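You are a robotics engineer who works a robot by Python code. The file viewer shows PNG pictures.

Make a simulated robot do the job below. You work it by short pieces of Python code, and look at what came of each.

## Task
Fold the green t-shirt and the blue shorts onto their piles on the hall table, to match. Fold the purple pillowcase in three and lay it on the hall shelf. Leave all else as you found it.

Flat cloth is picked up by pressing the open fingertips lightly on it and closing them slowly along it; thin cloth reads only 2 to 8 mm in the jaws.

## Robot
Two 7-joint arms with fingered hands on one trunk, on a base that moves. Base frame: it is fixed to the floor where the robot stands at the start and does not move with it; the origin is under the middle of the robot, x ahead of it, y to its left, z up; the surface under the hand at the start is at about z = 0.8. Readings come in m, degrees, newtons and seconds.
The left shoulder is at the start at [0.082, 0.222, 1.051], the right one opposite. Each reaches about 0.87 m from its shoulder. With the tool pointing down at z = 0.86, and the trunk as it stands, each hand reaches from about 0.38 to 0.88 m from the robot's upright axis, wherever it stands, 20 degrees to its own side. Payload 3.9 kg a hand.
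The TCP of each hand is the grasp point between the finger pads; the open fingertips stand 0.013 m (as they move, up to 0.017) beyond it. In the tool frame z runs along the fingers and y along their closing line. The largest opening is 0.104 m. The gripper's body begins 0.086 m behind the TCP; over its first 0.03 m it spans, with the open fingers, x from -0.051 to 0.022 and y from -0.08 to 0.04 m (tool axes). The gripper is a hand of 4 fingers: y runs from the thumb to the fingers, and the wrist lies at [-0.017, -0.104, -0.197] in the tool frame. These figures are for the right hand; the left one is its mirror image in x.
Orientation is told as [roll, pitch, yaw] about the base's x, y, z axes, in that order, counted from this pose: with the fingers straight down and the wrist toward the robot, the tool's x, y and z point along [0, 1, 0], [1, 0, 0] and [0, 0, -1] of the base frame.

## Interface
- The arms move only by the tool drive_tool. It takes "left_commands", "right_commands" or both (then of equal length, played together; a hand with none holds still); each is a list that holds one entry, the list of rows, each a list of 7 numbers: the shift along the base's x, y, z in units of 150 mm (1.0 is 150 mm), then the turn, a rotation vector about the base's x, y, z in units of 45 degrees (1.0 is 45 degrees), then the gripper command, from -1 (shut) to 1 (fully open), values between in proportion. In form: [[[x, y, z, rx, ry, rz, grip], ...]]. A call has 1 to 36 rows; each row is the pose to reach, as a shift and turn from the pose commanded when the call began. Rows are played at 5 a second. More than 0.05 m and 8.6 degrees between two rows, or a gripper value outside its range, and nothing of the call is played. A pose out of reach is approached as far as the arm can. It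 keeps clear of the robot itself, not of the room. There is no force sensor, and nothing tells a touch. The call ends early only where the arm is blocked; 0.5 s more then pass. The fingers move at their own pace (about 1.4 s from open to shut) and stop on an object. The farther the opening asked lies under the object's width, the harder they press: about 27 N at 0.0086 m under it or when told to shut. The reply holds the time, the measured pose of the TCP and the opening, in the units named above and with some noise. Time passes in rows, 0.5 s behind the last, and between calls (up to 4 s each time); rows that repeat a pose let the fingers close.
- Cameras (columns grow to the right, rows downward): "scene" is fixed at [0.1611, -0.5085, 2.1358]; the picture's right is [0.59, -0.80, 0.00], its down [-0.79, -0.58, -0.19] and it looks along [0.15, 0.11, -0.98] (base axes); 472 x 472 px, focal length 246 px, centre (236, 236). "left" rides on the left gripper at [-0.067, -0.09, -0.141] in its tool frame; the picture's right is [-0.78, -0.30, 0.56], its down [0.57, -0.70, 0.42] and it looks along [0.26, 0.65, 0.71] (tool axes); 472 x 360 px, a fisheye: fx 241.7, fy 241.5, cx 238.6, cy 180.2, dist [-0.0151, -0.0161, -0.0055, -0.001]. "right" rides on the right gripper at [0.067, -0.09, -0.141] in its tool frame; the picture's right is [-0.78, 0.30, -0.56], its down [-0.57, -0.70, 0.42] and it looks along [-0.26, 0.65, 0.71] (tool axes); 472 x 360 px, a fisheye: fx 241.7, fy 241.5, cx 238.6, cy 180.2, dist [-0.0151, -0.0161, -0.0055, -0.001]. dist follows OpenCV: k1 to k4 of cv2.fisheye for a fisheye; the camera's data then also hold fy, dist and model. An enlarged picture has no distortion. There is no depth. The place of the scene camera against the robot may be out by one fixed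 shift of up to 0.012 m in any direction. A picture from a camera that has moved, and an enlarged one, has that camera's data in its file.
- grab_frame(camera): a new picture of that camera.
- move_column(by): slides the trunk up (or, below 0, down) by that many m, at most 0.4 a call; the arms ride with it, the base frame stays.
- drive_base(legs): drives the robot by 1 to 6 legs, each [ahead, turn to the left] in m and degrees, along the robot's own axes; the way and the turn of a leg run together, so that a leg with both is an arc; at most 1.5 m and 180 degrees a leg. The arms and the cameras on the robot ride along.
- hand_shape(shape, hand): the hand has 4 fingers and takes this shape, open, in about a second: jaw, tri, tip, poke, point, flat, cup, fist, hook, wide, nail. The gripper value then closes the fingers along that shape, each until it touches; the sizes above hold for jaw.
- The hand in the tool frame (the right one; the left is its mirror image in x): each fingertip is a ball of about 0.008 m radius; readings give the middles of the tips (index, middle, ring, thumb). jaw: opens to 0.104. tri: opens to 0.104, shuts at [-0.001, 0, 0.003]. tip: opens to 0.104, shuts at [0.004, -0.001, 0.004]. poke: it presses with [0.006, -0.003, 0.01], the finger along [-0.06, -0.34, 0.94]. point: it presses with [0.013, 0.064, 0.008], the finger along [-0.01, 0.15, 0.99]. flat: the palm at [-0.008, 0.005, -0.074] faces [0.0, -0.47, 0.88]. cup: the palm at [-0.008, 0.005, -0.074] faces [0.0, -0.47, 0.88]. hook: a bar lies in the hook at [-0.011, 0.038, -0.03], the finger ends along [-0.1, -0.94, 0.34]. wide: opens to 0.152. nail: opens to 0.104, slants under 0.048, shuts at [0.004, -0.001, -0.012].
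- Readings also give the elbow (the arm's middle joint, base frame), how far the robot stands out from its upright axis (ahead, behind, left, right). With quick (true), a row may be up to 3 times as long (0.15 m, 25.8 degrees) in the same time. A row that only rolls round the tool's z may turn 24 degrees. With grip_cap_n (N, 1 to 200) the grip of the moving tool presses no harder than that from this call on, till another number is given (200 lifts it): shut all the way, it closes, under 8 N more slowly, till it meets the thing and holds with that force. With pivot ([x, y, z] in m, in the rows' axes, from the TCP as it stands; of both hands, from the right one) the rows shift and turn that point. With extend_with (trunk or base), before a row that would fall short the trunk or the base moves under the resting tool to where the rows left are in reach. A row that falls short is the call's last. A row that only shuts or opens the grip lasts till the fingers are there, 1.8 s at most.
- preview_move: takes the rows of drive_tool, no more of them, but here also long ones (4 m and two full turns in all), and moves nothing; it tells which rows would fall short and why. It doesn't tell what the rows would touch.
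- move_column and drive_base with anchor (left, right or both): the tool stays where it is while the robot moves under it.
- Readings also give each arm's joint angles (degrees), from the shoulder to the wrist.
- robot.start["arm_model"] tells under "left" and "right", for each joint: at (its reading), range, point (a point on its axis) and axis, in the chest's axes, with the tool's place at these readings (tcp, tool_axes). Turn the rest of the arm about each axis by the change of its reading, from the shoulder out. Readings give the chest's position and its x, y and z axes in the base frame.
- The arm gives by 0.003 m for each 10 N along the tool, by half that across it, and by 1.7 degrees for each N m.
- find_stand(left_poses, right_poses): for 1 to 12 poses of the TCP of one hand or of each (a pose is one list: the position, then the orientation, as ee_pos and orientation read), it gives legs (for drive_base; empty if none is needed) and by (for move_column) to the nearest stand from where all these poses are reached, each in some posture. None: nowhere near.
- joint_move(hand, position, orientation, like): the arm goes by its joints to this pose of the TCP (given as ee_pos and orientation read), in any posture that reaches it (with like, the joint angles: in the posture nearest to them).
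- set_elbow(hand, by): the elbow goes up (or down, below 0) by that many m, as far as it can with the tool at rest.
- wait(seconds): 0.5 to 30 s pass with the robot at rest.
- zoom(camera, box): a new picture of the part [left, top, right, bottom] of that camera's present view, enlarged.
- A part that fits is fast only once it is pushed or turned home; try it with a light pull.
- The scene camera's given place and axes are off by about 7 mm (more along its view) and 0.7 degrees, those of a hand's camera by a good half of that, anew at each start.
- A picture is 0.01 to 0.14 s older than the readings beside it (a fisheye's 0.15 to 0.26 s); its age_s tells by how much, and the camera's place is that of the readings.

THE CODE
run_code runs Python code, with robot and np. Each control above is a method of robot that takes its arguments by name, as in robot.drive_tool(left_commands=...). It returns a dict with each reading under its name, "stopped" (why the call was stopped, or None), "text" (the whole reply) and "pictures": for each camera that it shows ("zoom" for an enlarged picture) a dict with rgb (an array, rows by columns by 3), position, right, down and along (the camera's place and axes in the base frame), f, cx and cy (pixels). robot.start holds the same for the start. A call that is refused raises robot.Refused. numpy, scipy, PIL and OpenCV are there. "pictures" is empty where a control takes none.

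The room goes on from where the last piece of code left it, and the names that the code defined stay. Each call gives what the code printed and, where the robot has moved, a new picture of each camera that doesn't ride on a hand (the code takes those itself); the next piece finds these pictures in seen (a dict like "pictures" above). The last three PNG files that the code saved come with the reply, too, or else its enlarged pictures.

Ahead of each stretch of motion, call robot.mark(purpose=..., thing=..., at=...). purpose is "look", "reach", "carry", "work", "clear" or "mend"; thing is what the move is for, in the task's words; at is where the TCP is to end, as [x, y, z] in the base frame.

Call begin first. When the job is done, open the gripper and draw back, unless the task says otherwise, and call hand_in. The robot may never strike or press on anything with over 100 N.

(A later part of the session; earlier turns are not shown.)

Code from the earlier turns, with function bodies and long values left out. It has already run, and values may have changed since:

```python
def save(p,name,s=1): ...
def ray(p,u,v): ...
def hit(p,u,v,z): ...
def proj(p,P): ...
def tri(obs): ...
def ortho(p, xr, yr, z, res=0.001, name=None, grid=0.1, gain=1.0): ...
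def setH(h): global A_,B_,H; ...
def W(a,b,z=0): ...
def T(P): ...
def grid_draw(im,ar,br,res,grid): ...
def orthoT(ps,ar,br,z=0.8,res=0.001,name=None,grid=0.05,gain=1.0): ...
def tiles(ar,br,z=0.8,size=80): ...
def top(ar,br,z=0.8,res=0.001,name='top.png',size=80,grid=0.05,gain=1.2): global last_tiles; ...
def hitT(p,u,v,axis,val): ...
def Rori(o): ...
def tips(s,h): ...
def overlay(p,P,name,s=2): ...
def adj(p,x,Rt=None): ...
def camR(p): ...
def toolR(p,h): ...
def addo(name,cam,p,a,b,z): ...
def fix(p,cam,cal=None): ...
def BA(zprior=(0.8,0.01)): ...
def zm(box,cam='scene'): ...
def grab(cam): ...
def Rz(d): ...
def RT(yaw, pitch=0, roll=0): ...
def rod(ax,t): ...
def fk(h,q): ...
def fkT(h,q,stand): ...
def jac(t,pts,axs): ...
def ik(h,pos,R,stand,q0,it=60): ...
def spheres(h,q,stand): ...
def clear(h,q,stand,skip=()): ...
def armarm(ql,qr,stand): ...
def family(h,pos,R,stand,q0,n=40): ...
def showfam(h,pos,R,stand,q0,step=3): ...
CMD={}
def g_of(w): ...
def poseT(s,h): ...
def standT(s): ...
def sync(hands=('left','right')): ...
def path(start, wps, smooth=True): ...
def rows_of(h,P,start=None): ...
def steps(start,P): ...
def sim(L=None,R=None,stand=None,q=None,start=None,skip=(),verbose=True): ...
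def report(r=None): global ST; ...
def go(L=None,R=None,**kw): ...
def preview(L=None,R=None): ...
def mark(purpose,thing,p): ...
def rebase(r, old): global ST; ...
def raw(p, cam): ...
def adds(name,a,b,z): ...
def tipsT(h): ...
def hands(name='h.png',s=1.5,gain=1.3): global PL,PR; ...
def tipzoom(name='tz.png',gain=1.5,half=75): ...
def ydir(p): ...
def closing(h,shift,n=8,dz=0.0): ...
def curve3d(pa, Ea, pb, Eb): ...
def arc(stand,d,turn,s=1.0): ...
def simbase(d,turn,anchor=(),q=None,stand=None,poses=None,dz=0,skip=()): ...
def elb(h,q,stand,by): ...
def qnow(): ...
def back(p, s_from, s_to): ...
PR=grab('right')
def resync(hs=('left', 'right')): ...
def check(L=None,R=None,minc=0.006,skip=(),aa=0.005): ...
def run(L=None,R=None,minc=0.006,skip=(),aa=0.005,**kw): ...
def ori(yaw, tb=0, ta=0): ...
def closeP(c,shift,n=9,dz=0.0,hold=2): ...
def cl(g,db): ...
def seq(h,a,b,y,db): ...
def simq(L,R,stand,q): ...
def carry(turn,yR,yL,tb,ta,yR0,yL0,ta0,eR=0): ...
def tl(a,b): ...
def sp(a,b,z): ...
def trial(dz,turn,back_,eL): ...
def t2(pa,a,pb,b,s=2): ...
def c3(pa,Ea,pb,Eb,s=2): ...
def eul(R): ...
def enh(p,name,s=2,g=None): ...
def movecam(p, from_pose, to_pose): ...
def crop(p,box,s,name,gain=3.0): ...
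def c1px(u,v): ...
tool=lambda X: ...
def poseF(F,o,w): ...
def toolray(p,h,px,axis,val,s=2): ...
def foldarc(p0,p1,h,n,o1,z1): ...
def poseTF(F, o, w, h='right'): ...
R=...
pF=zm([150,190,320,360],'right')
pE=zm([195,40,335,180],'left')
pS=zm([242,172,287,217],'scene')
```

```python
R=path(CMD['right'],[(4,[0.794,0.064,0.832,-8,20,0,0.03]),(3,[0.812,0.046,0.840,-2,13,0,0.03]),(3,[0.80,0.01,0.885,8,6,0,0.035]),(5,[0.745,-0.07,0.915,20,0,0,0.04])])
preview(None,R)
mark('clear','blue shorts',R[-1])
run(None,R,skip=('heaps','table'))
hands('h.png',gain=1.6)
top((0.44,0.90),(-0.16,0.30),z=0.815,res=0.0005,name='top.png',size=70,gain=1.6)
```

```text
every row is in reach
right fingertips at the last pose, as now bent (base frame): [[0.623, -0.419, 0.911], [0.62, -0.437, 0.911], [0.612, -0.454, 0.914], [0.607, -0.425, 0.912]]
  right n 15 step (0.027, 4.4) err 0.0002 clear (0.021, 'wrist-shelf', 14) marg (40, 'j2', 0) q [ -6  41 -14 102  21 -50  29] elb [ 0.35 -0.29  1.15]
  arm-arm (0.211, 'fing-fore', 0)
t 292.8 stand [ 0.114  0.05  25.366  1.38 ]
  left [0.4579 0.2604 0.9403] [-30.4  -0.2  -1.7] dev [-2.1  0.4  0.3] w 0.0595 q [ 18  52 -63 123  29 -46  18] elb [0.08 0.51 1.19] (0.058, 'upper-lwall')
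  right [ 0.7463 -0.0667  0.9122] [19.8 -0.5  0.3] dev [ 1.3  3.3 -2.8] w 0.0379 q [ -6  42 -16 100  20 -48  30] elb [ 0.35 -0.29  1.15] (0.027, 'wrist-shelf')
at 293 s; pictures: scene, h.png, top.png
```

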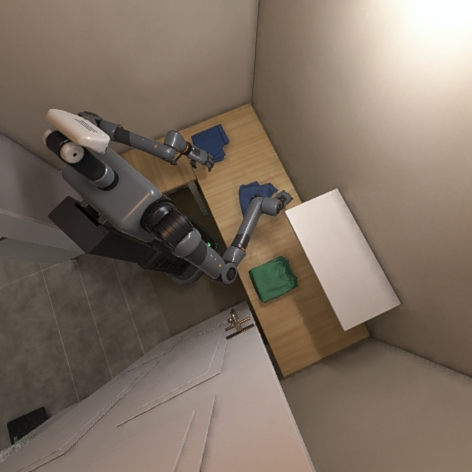

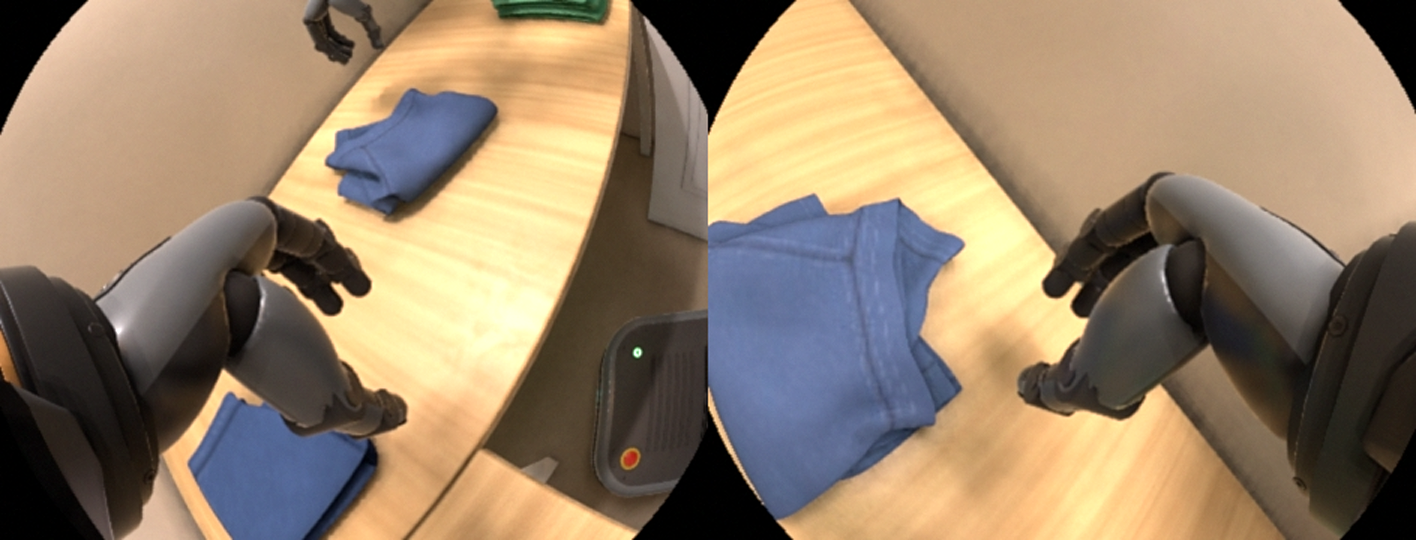

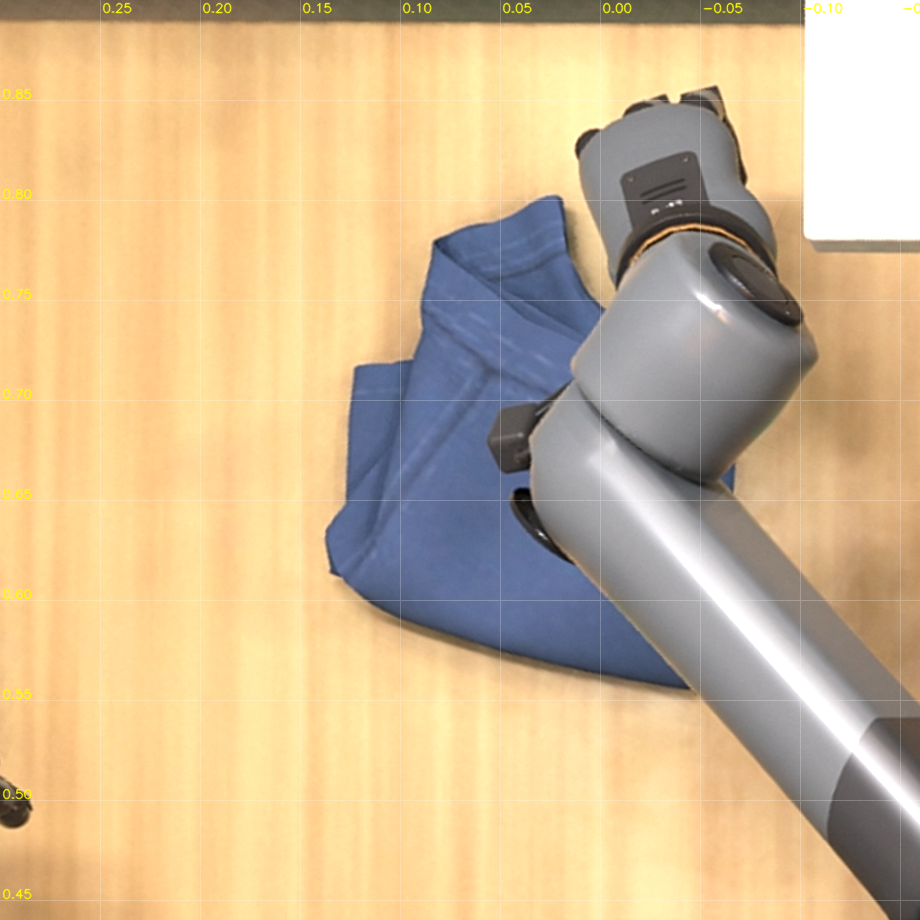

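```python
pF=zm([0,115,240,355],'right'); save({'rgb':np.clip(pF['rgb']*1.9,0,255)},'z2.png',2)
pE=zm([205,35,340,170],'left'); save({'rgb':np.clip(pE['rgb']*2.0,0,255)},'z1.png',2)
orthoT(PR,(0.52,0.84),(-0.12,0.18),z=0.82,res=0.0004,name='z3.png',grid=0.02,gain=1.8)
```

```text
at 293 s; pictures: z2.png, z1.png, z3.png
```

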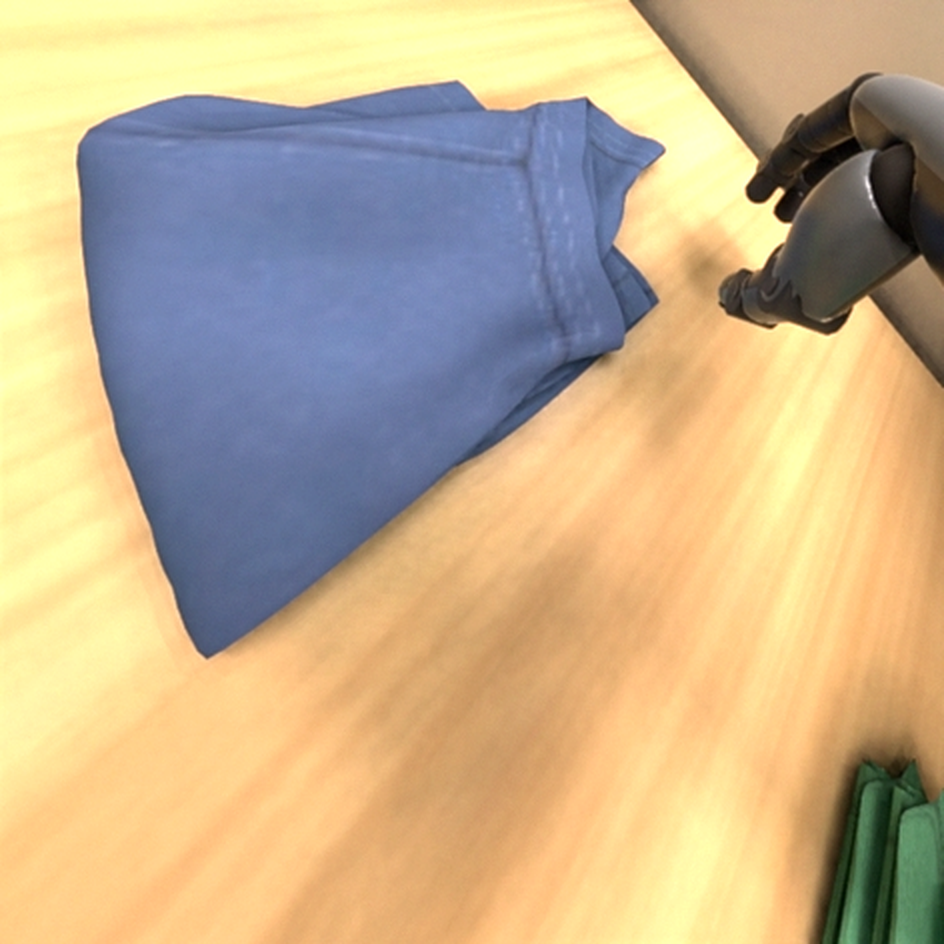

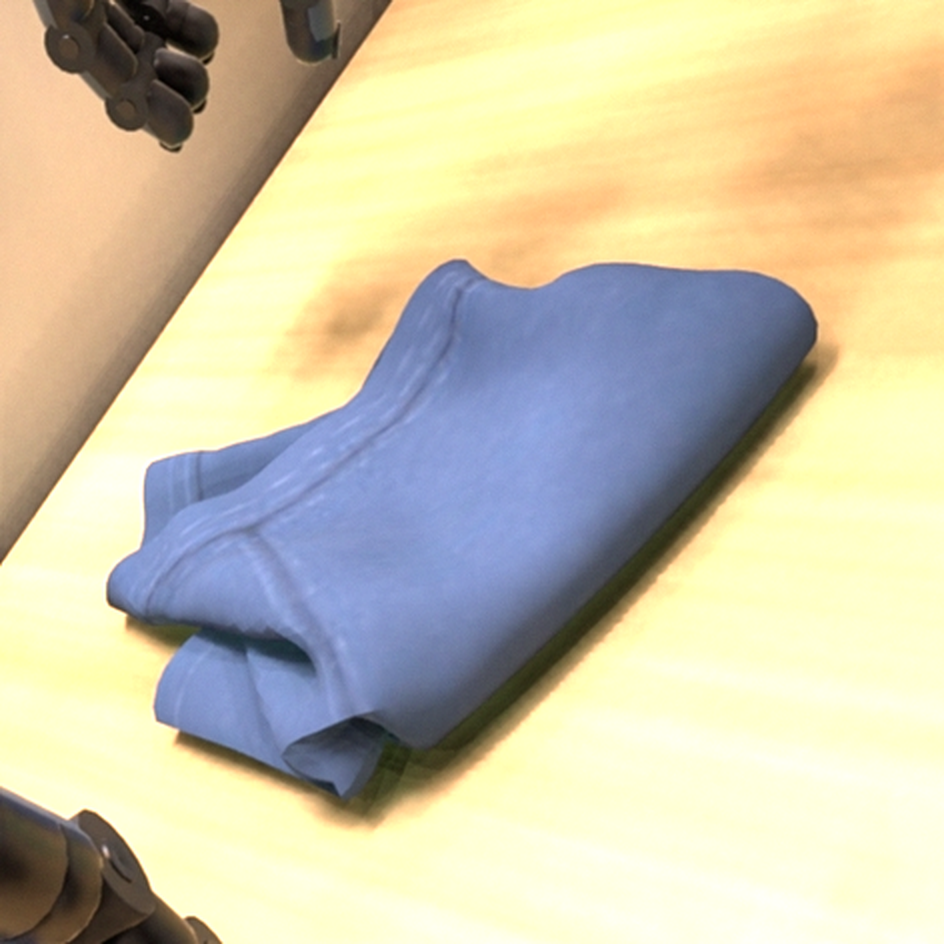

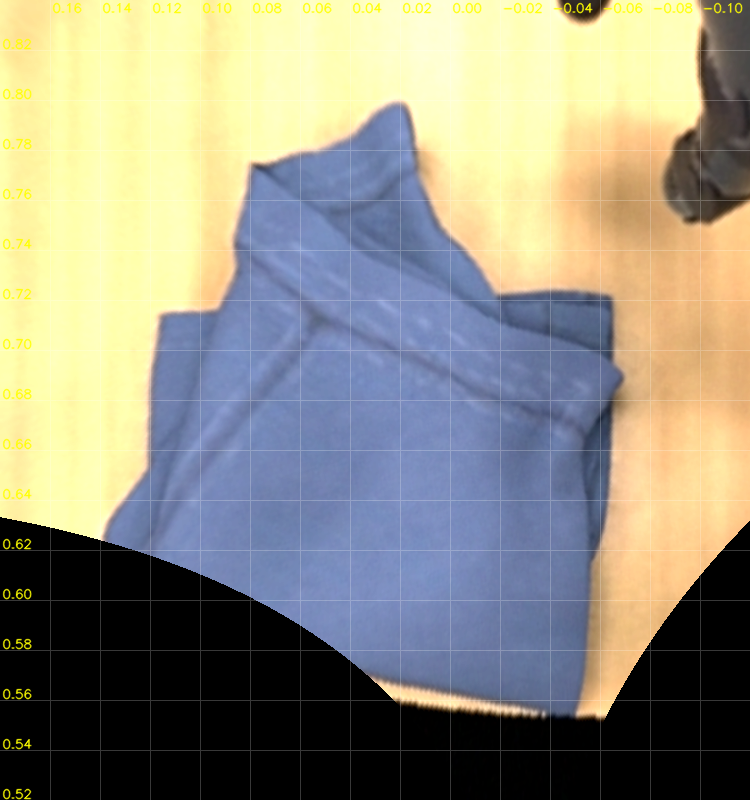

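```python
for nm,a,b in [('S2',(455,262),(623,343)),('junction',(255,527),(527,163)),('fold',(108,598),(587,98)),('S4',(150,465),(665,148)),('S2low',(480,277),(563,362)),('cornerR',(817,330),(207,657)),('hemL',(157,718),(457,81))]:
    print(nm,t2(pE,a,pF,b))
rim=c3(pF,[(587,110),(583,160),(590,210),(598,255),(615,295),(624,330)],pE,[(108,590),(140,548),(185,508),(245,482),(295,440),(350,402),(385,345),(415,295),(440,267),(460,260)])
low=c3(pF,[(530,125),(527,163),(538,225),(548,280),(563,335)],pE,[(148,612),(170,575),(215,540),(255,527),(330,470),(400,420),(445,355),(458,300),(475,277)])
pG=zm([125,125,195,195],'right'); save({'rgb':np.clip(pG['rgb']*2.0,0,255)},'z2.png',2)
pG2=zm([110,215,190,295],'right'); save({'rgb':np.clip(pG2['rgb']*2.2,0,255)},'z3.png',2)
```

```text
S2 (array([ 0.692, -0.066,  0.827]), 0.0026)
junction (array([0.713, 0.05 , 0.822]), 0.0006)
fold (array([0.779, 0.082, 0.812]), 0.0003)
S4 (array([0.804, 0.02 , 0.815]), 0.0009)
S2low (array([ 0.666, -0.051,  0.834]), 0.0037)
cornerR (array([ 0.554, -0.048,  0.812]), 0.0031)
hemL (array([0.718, 0.123, 0.808]), 0.0002)
[[ 0.768  0.069  0.821]
 [ 0.741  0.037  0.823]
 [ 0.726  0.007  0.819]
 [ 0.712 -0.019  0.818]
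 [ 0.703 -0.045  0.827]
 [ 0.694 -0.063  0.828]] [0.    0.042 0.075 0.105 0.133 0.154]
[[ 0.728  0.07   0.827]
 [ 0.714  0.05   0.822]
 [ 0.698  0.015  0.817]
 [ 0.684 -0.014  0.817]
 [ 0.67  -0.043  0.835]] [0.    0.025 0.063 0.096 0.133]
at 293 s; pictures: z2.png, z3.png
```

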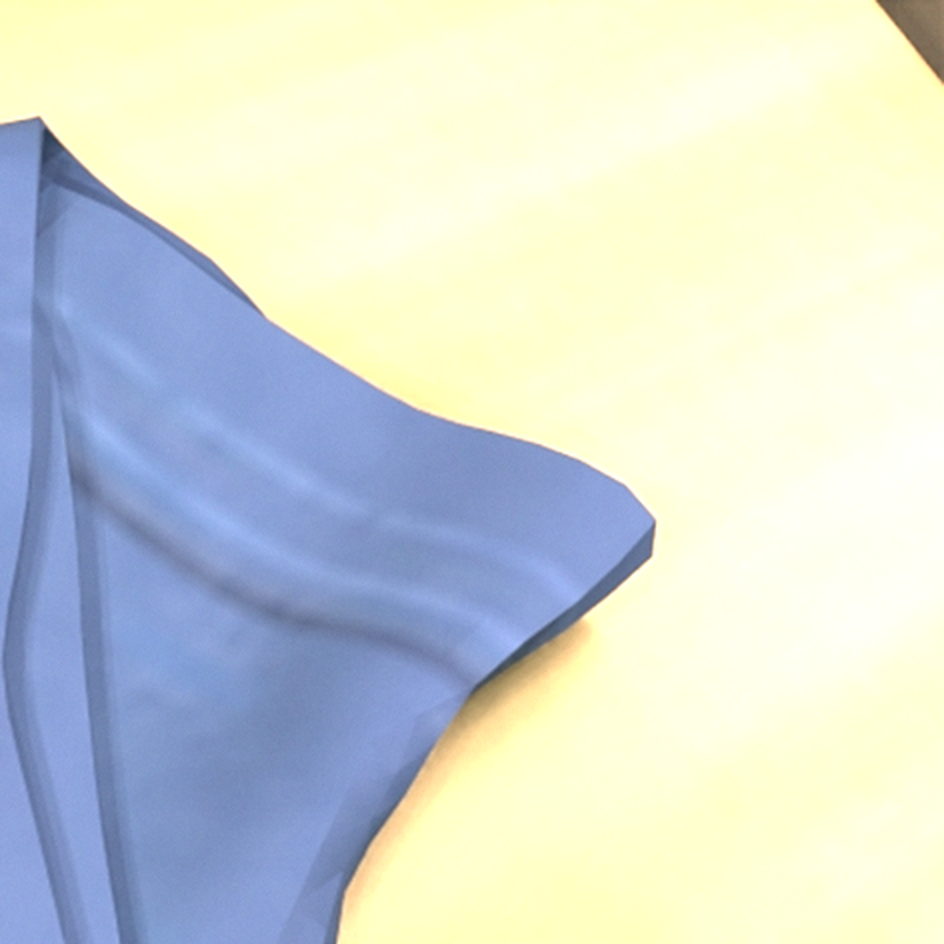

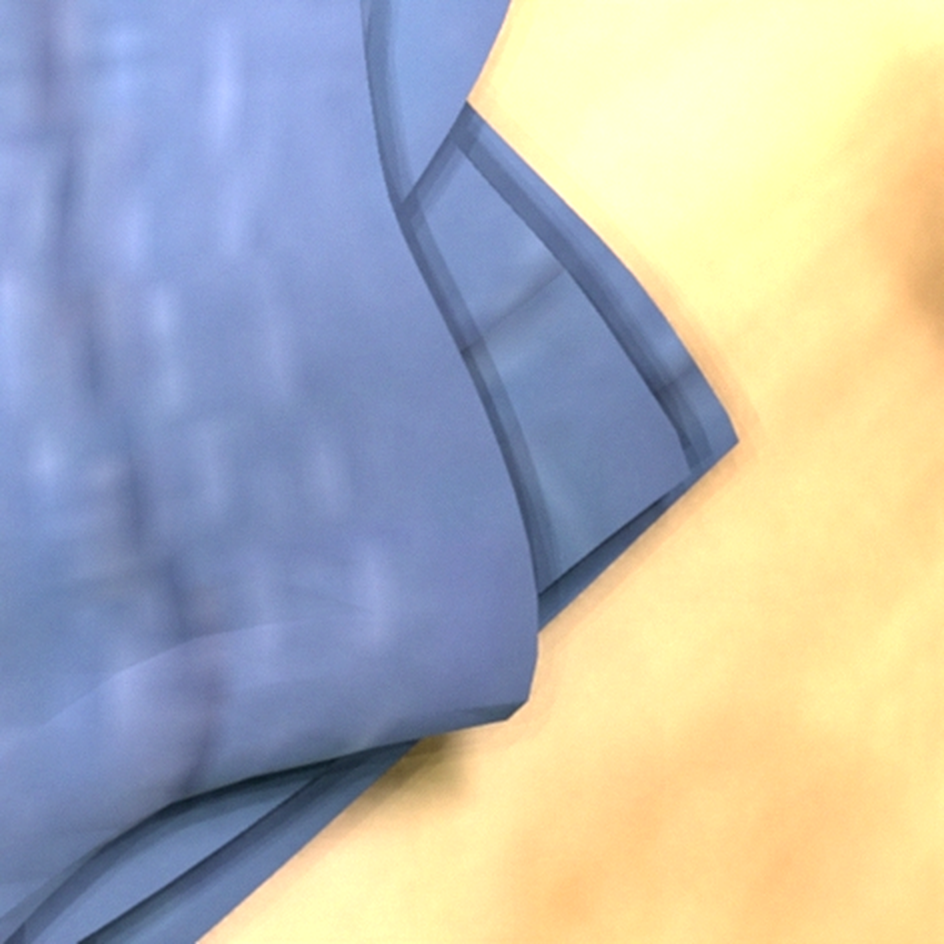

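```python
def poseTT(P,o,w):
    # pose from the place of the thumb tip
    Rm=RT(*o); return np.array([*(np.array(P)-Rm@np.array([0.0,-(w/2+0.008),0.003])),*o,w])
resync()
Th=np.array([0.680,-0.020,0.8175]); o=[-20,-3,-3]
g=poseTT(Th,o,0.034); print(np.round(g,4))
R=path(CMD['right'],[(8,g+[0,0,0.03,0,0,0,0]),(4,g)])
R1=np.vstack([poseTT(Th+[0,0,0.0005*s],[-20,-3-2*s,-3],0.034*(1-s)) for s in np.linspace(0,1,10)[1:]]); R1=np.vstack([R1,R1[-1],R1[-1]])
for p in [g,R1[3],R1[6]]:
    Rm=RT(*p[3:6]); print([np.round(p[:3]+Rm@[x,p[6]/2+0.008,z],4) for x,z in((0.009,0.004),(-0.011,0.004),(-0.032,0))])
sim(None,np.vstack([R,R1]),skip=('heaps','table'))
```

```text
[  0.7034  -0.0283   0.8218 -20.      -3.      -3.       0.034 ]
[array([ 0.73  , -0.0287,  0.8186]), array([ 0.7232, -0.0475,  0.8197]), array([ 0.7158, -0.0669,  0.8248])]
[array([ 0.7159, -0.0235,  0.8186]), array([ 0.709 , -0.0423,  0.8197]), array([ 0.7015, -0.0617,  0.8247])]
[array([ 0.7052, -0.0197,  0.8183]), array([ 0.6983, -0.0384,  0.8193]), array([ 0.6908, -0.0578,  0.8244])]
  right n 23 step (0.014, 7.4) err 0.0002 clear (0.03, 'wrist-shelf', 0) marg (37, 'j2', 10) q [ -6  14 -21  84 -33 -62  79] elb [ 0.29 -0.18  1.09]
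  arm-arm (0.146, 'fing-wrist', 20)
at 293 s; pictures: none, as the robot has not moved
```

```python
mark('mend','blue shorts',R1[-1])
run(None,np.vstack([R,R1]),skip=('heaps','table'),grip_cap_n=16)
hands('h.png',gain=1.6)
pF=zm([140,150,300,310],'right'); save({'rgb':np.clip(pF['rgb']*2.2,0,255)},'z2.png',2)
pE=zm([225,20,325,120],'left'); save({'rgb':np.clip(pE['rgb']*2.0,0,255)},'z1.png',2)
```

```text
right n 23 step (0.014, 7.4) err 0.0002 clear (0.03, 'wrist-shelf', 0) marg (37, 'j2', 10) q [ -6  14 -21  84 -33 -62  79] elb [ 0.29 -0.18  1.09]
  arm-arm (0.146, 'fing-wrist', 20)
t 297.9 stand [ 0.114  0.051 25.366  1.38 ]
  left [0.458  0.2605 0.9403] [-30.4  -0.2  -1.7] dev [0.1 0.  0. ] w 0.0595 q [ 18  52 -63 123  29 -46  18] elb [0.08 0.51 1.19] (0.058, 'upper-lwall')
  right [ 0.6841 -0.0258  0.8238] [-20.   -5.1  -2.8] dev [-3.2 -3.3  2.1] w 0.0035 q [ -6  13 -20  84 -34 -61  79] elb [ 0.29 -0.17  1.09] (0.122, 'wrist-table')
at 298 s; pictures: scene, h.png, z2.png, z1.png
```

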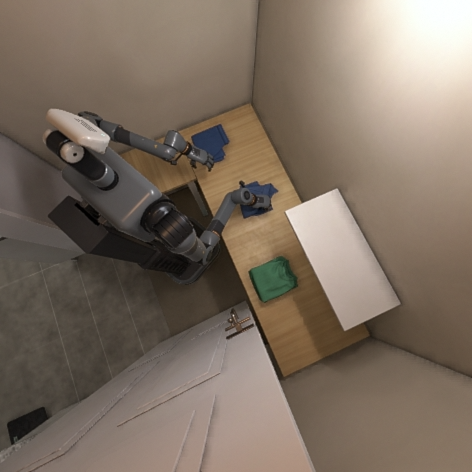

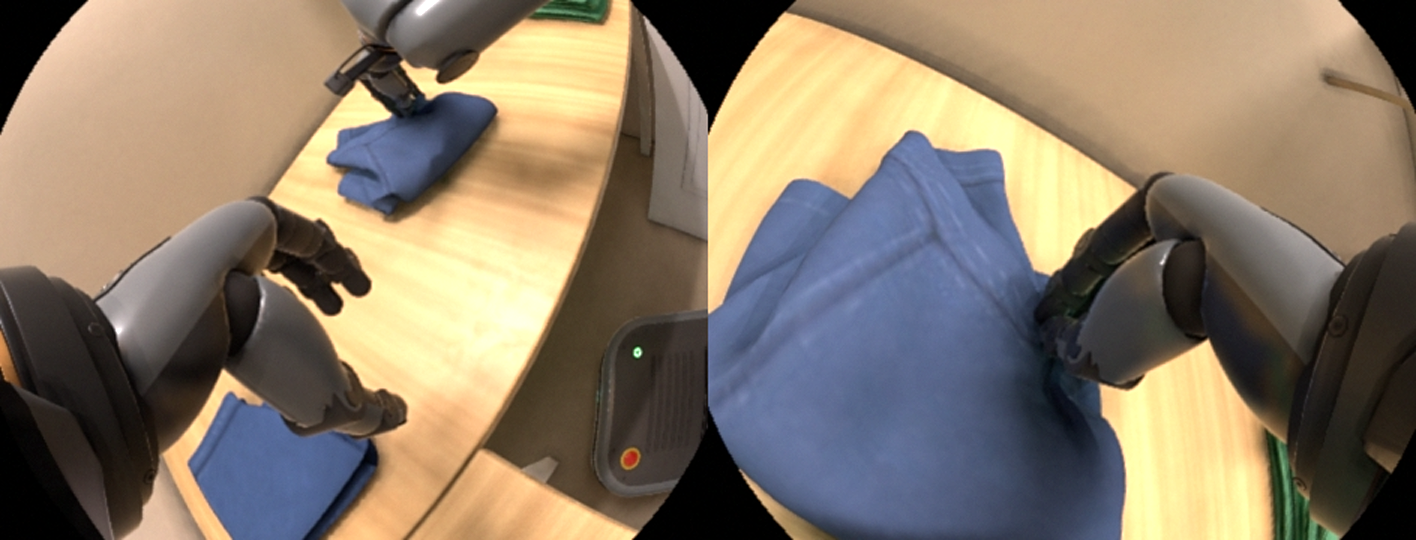

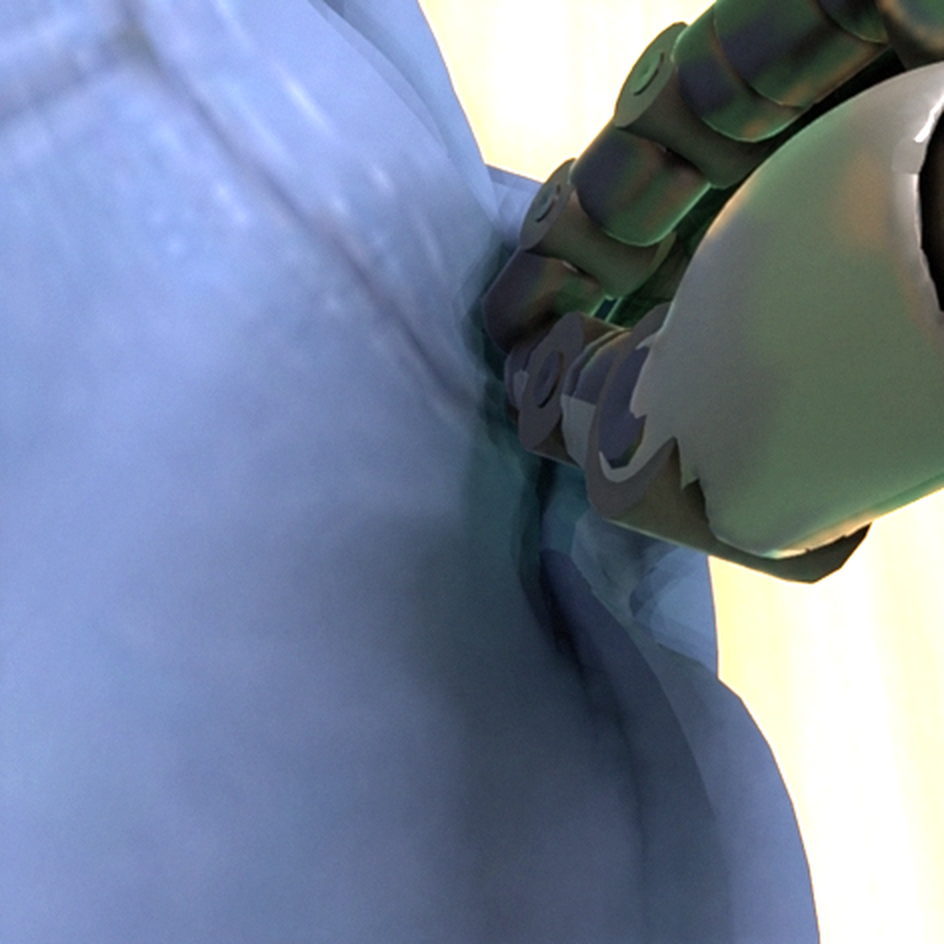

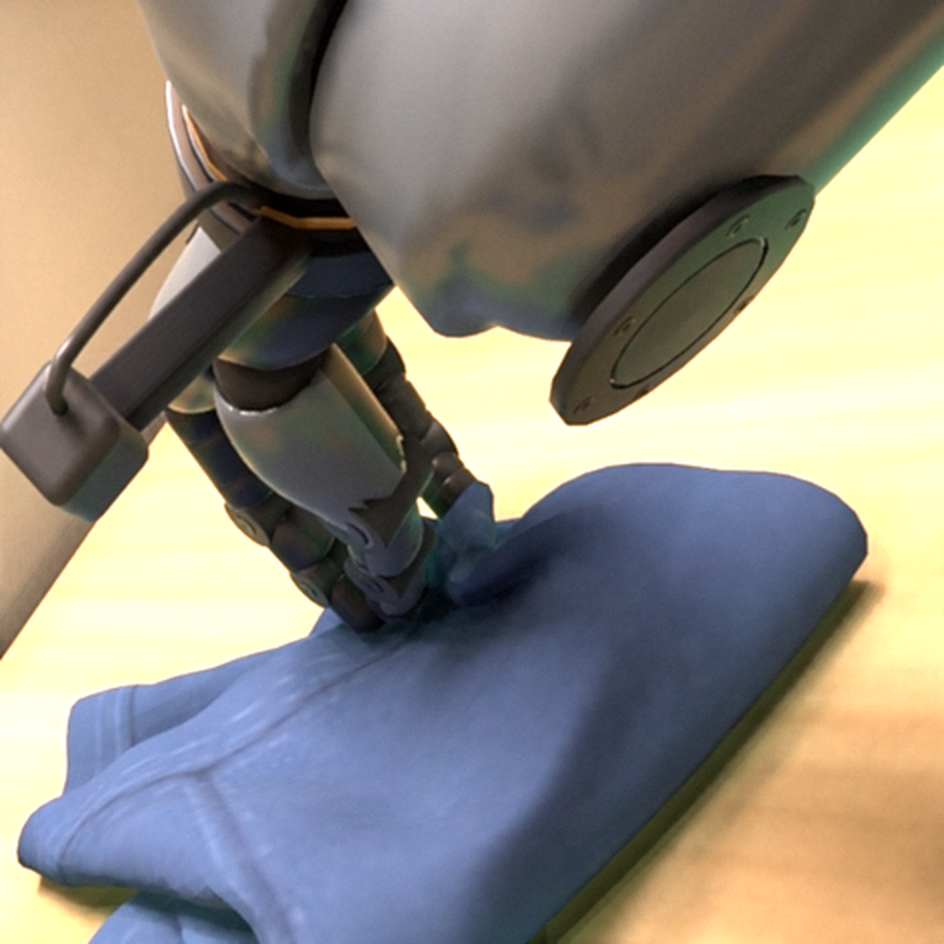

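```python
R=path(CMD['right'],[(4,[0.690,-0.020,0.868,-16,-2,-3,0]),(5,[0.712,0.022,0.928,0,2,-3,0])])
mark('mend','blue shorts',[0.78,0.02,0.83])
run(None,R,skip=('heaps','table'))
hands('h.png',gain=1.6)
pF=zm([60,150,300,360],'right'); save({'rgb':np.clip(pF['rgb']*2.0,0,255)},'z2.png',2)
pE=zm([190,10,350,170],'left'); save({'rgb':np.clip(pE['rgb']*2.0,0,255)},'z1.png',2)
```

```text
right n 9 step (0.02, 4.5) err 0.0002 clear (0.152, 'wrist-shelf', 7) marg (36, 'j2', 0) q [  0  19 -18 101 -10 -73  48] elb [ 0.33 -0.19  1.1 ]
  arm-arm (0.146, 'fing-wrist', 0)
t 300.7 stand [ 0.114  0.05  25.366  1.38 ]
  left [0.458  0.2605 0.9403] [-30.4  -0.2  -1.7] dev [0.1 0.  0. ] w 0.0595 q [ 18  51 -63 123  29 -46  18] elb [0.08 0.51 1.19] (0.059, 'upper-lwall')
  right [0.7093 0.0199 0.9291] [-0.1  1.4 -2.6] dev [-2.7 -2.1  1.1] w 0.0 q [ -1  19 -19 101 -10 -72  49] elb [ 0.33 -0.19  1.1 ] (0.15, 'wrist-shelf')
at 301 s; pictures: scene, h.png, z2.png, z1.png
```

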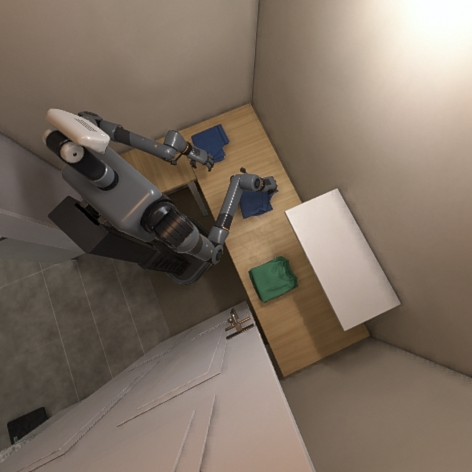

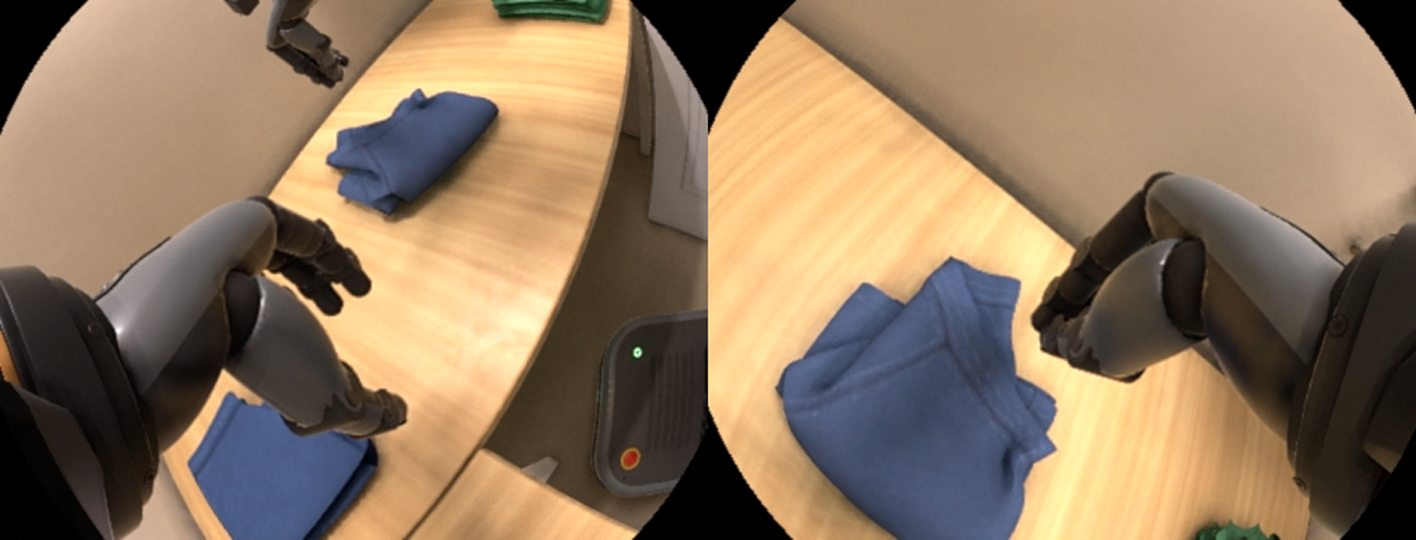

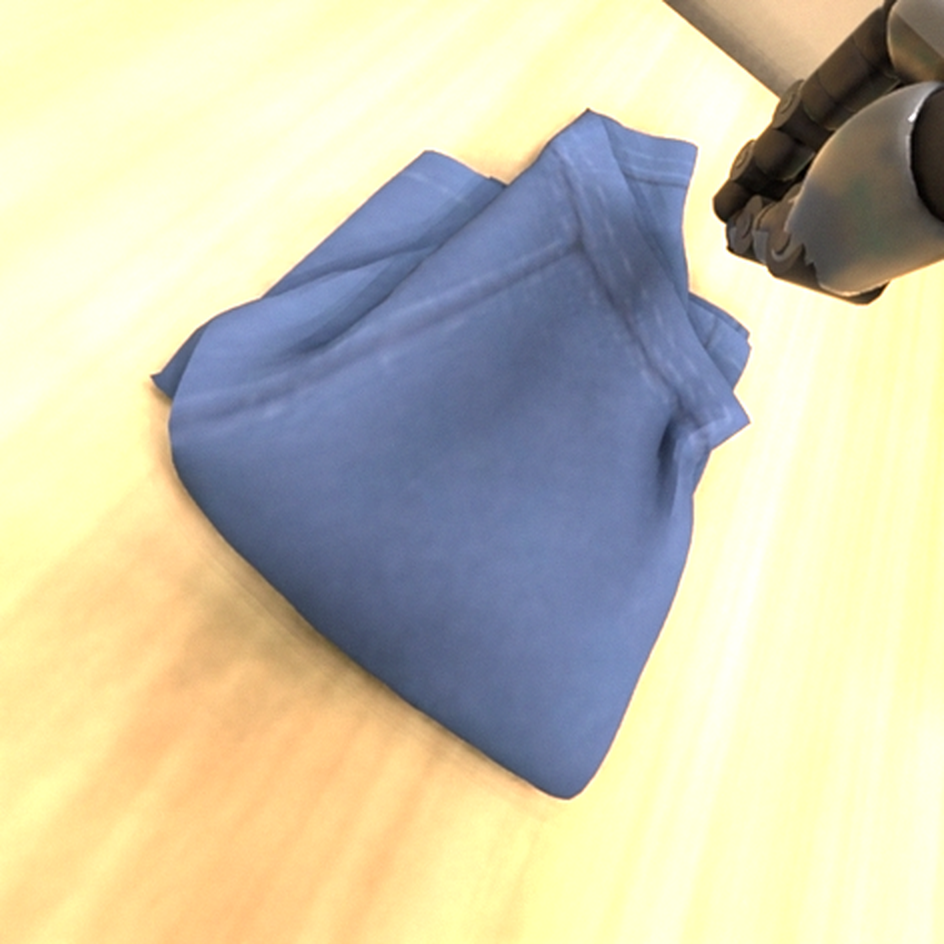

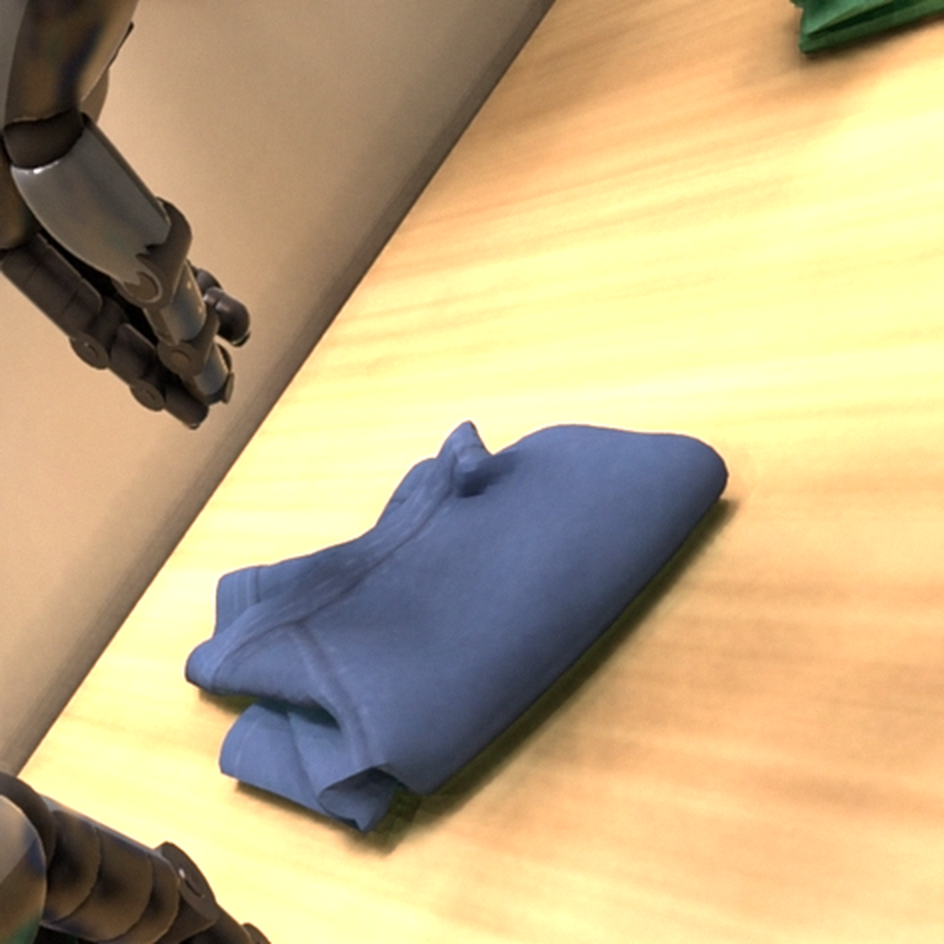

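```python
pF2=zm([185,255,255,325],'right'); save({'rgb':np.clip(pF2['rgb']*2.4,0,255)},'z2.png',2)
pE2=zm([255,48,305,98],'left'); save({'rgb':np.clip(pE2['rgb']*2.4,0,255)},'z1.png',2)
pS=zm([250,182,290,222],'scene'); save({'rgb':np.clip(pS['rgb']*2.2,0,255)},'z3.png',2)
for nm,a,b in [('S2',(470,422),(750,422)),('S2low',(490,455),(711,448)),('bump',(465,472),(690,435))]:
    print(nm,t2(pE,a,pF,b))
```

```text
S2 (array([ 0.685, -0.069,  0.825]), 0.001)
S2low (array([ 0.669, -0.057,  0.818]), 0.0015)
bump (array([ 0.668, -0.04 ,  0.825]), 0.0018)
at 301 s; pictures: z2.png, z1.png, z3.png
```

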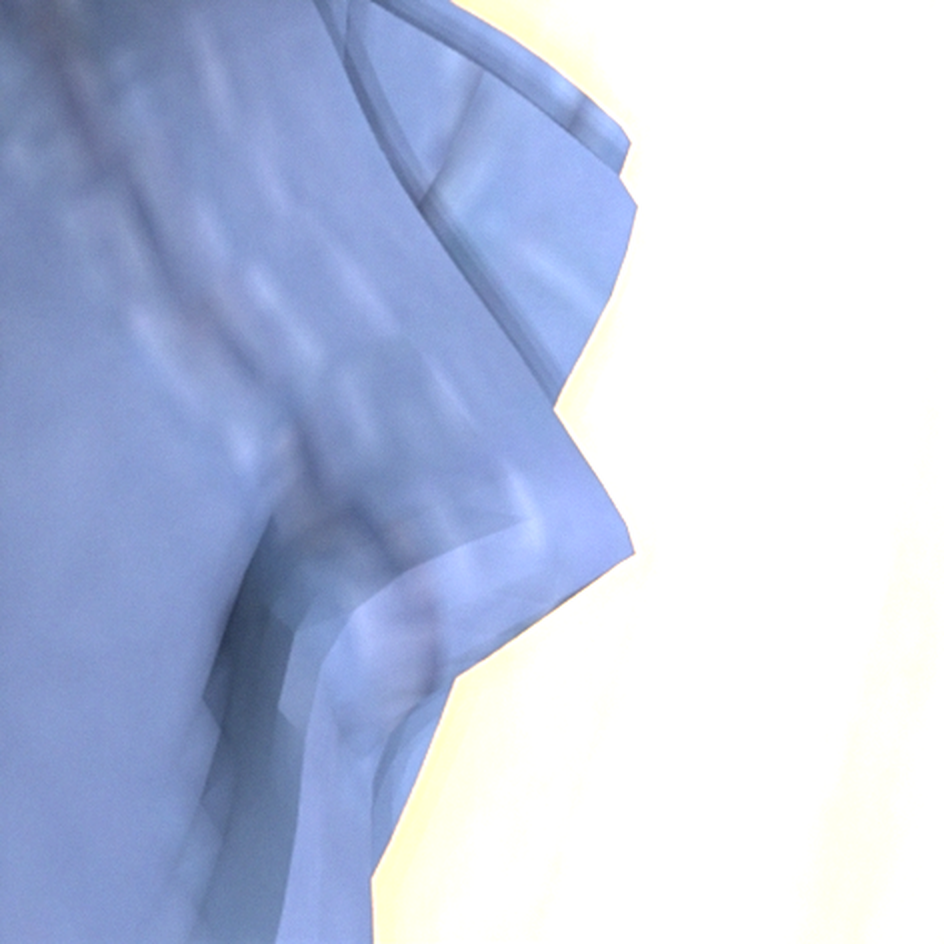

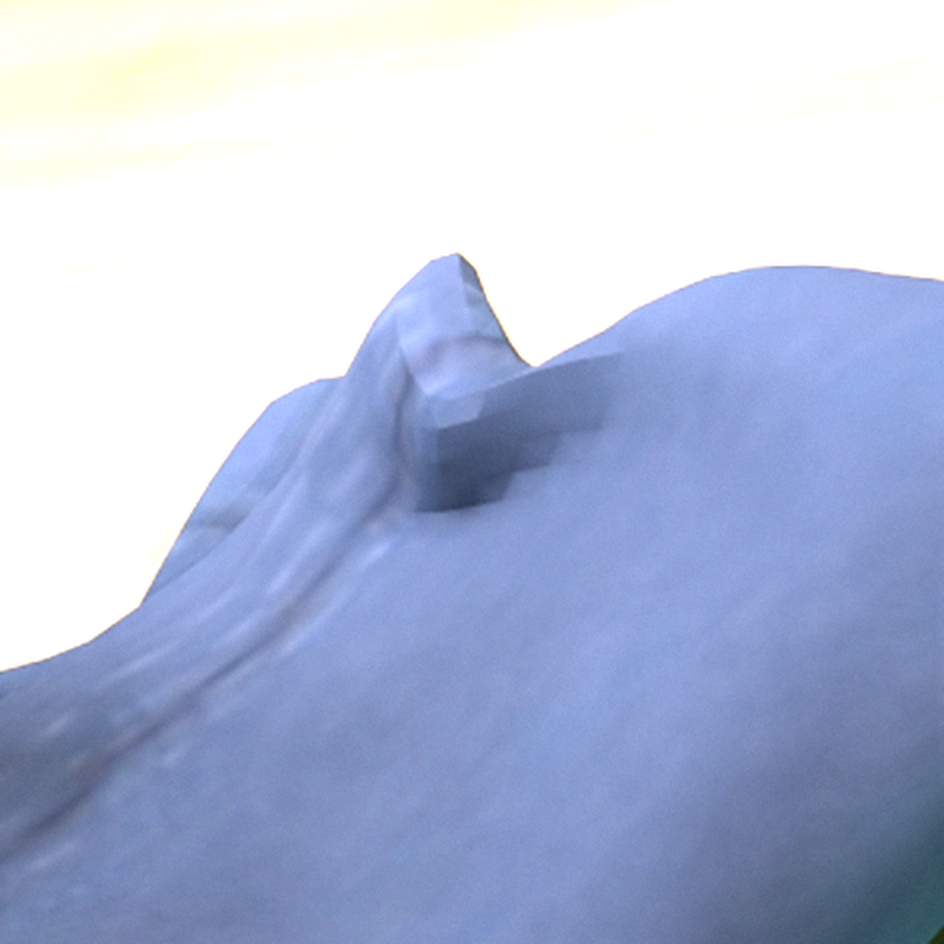

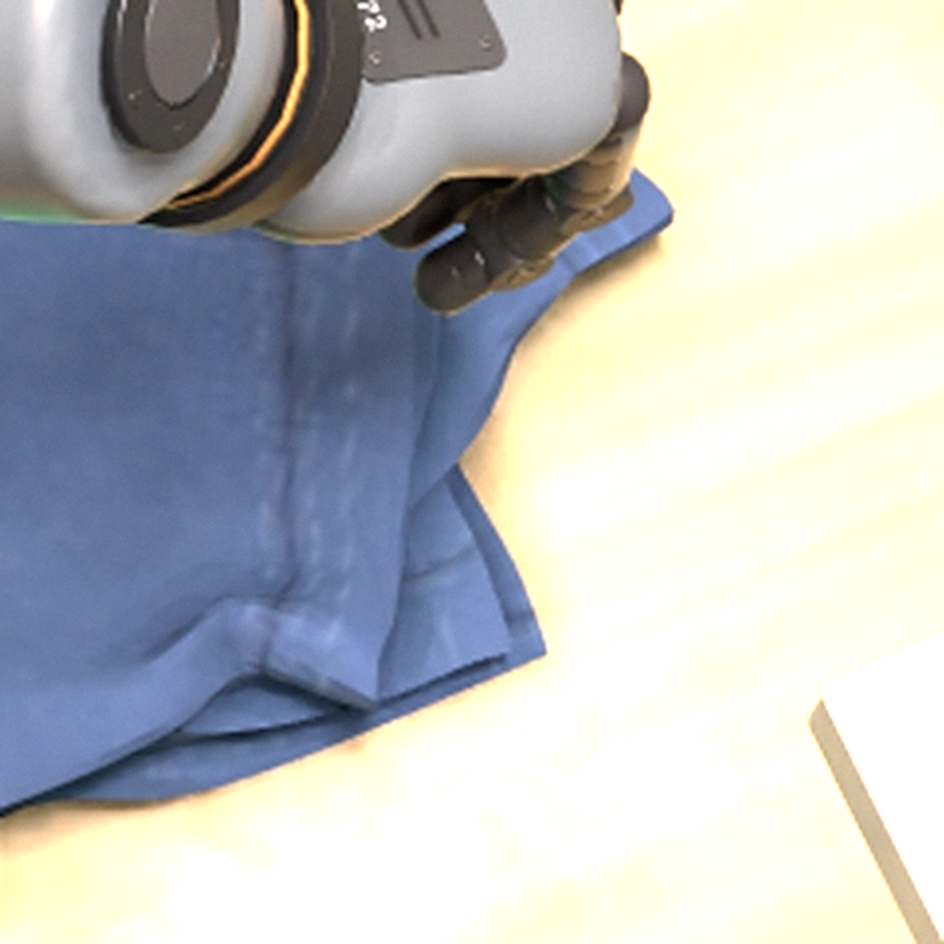

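```python
Fw=np.array([0.688,-0.034,0.816]); o=[50,5,0]
g=poseTF(Fw,o,0.038)
R=path(CMD['right'],[(8,g+[0,0,0.035,0,0,0,0]),(4,g)])
R1=np.vstack([poseTF(Fw+[0,0,0.0005*s],[50,5+2*s,0],0.038*(1-s)) for s in np.linspace(0,1,10)[1:]]); R1=np.vstack([R1,R1[-1],R1[-1]])
for p in [g,R1[3],R1[6]]:
    Rm=RT(*p[3:6]); print(np.round(p[:3]+Rm@[0,-p[6]/2-0.008,0.003],4),[np.round(p[:3]+Rm@[x,p[6]/2+0.008,z],4) for x,z in((0.009,0.004),(-0.011,0.004),(-0.032,0))])
q=sim(None,np.vstack([R,R1]),skip=('heaps','table'))
R2=path(R1[-1],[(4,[0.688,-0.03,0.865,54,3,0,0]),(5,[0.715,0.025,0.925,70,0,-4,0]),(4,[0.755,0.035,0.885,*ori(80,-6,10),0]),(4,[0.772,0.022,0.835,*ori(80,-8,18),0])])
q=sim(None,R2,q=q,start={'right':R1[-1]},skip=('heaps','table'))
```

```text
[ 0.6535 -0.0751  0.8217] [array([ 0.6811, -0.0282,  0.816 ]), array([ 0.6964, -0.0411,  0.816 ]), array([ 0.7127, -0.0543,  0.82  ])]
[ 0.6643 -0.0622  0.821 ] [array([ 0.6811, -0.0282,  0.8162]), array([ 0.6964, -0.0411,  0.8162]), array([ 0.7128, -0.0543,  0.8202])]
[ 0.6725 -0.0525  0.8202] [array([ 0.6811, -0.0282,  0.8164]), array([ 0.6964, -0.0411,  0.8164]), array([ 0.7128, -0.0542,  0.8204])]
  right n 23 step (0.02, 9.2) err 0.0002 clear (0.055, 'wrist-shelf', 6) marg (37, 'j4', 3) q [ -3  42 -25  93  41 -43  -6] elb [ 0.36 -0.28  1.15]
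  arm-arm (0.181, 'fing-wrist', 0)
  right n 17 step (0.022, 4.4) err 0.0001 clear (0.031, 'fore-shelf', 12) marg (40, 'j4', 6) q [ 17  36 -16  60 102 -49 -89] elb [ 0.45 -0.22  1.16]
  arm-arm (0.258, 'fing-fing', 8)
at 301 s; pictures: none, as the robot has not moved
```

```python
o=[50,1,0]; Fw=np.array([0.688,-0.034,0.8155]); g=poseTF(Fw,o,0.038)
R=path(CMD['right'],[(10,g+[0,0,0.035,0,0,0,0]),(4,g)])
R1=np.vstack([poseTF(Fw+[0,0,0.0005*s],[50,1+1*s,0],0.038*(1-s)) for s in np.linspace(0,1,10)[1:]]); R1=np.vstack([R1,R1[-1],R1[-1]])
mark('mend','blue shorts',R1[-1])
run(None,np.vstack([R,R1]),skip=('heaps','table'),grip_cap_n=18)
hands('h.png',gain=1.6)
pF=zm([140,150,300,310],'right'); save({'rgb':np.clip(pF['rgb']*2.2,0,255)},'z2.png',2)
pE=zm([225,20,325,120],'left'); save({'rgb':np.clip(pE['rgb']*2.0,0,255)},'z1.png',2)
```

```text
right n 25 step (0.016, 7.4) err 0.0003 clear (0.06, 'wrist-shelf', 7) marg (37, 'j4', 4) q [ -5  45 -26  94  43 -35  -6] elb [ 0.36 -0.3   1.16]
  arm-arm (0.179, 'fing-wrist', 0)
t 306.2 stand [ 0.114  0.05  25.366  1.38 ]
  left [0.4579 0.2604 0.9403] [-30.4  -0.3  -1.7] dev [0. 0. 0.] w 0.0595 q [ 18  51 -63 123  29 -46  18] elb [0.08 0.51 1.19] (0.059, 'upper-lwall')
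  right [ 0.6816 -0.0436  0.8237] [50.2  1.7  0.4] dev [-1.3 -3.6  3.4] w 0.0 q [ -4  46 -28  93  45 -34  -6] elb [ 0.36 -0.3   1.17] (0.089, 'upper-handle')
at 306 s; pictures: scene, h.png, z2.png, z1.png
```

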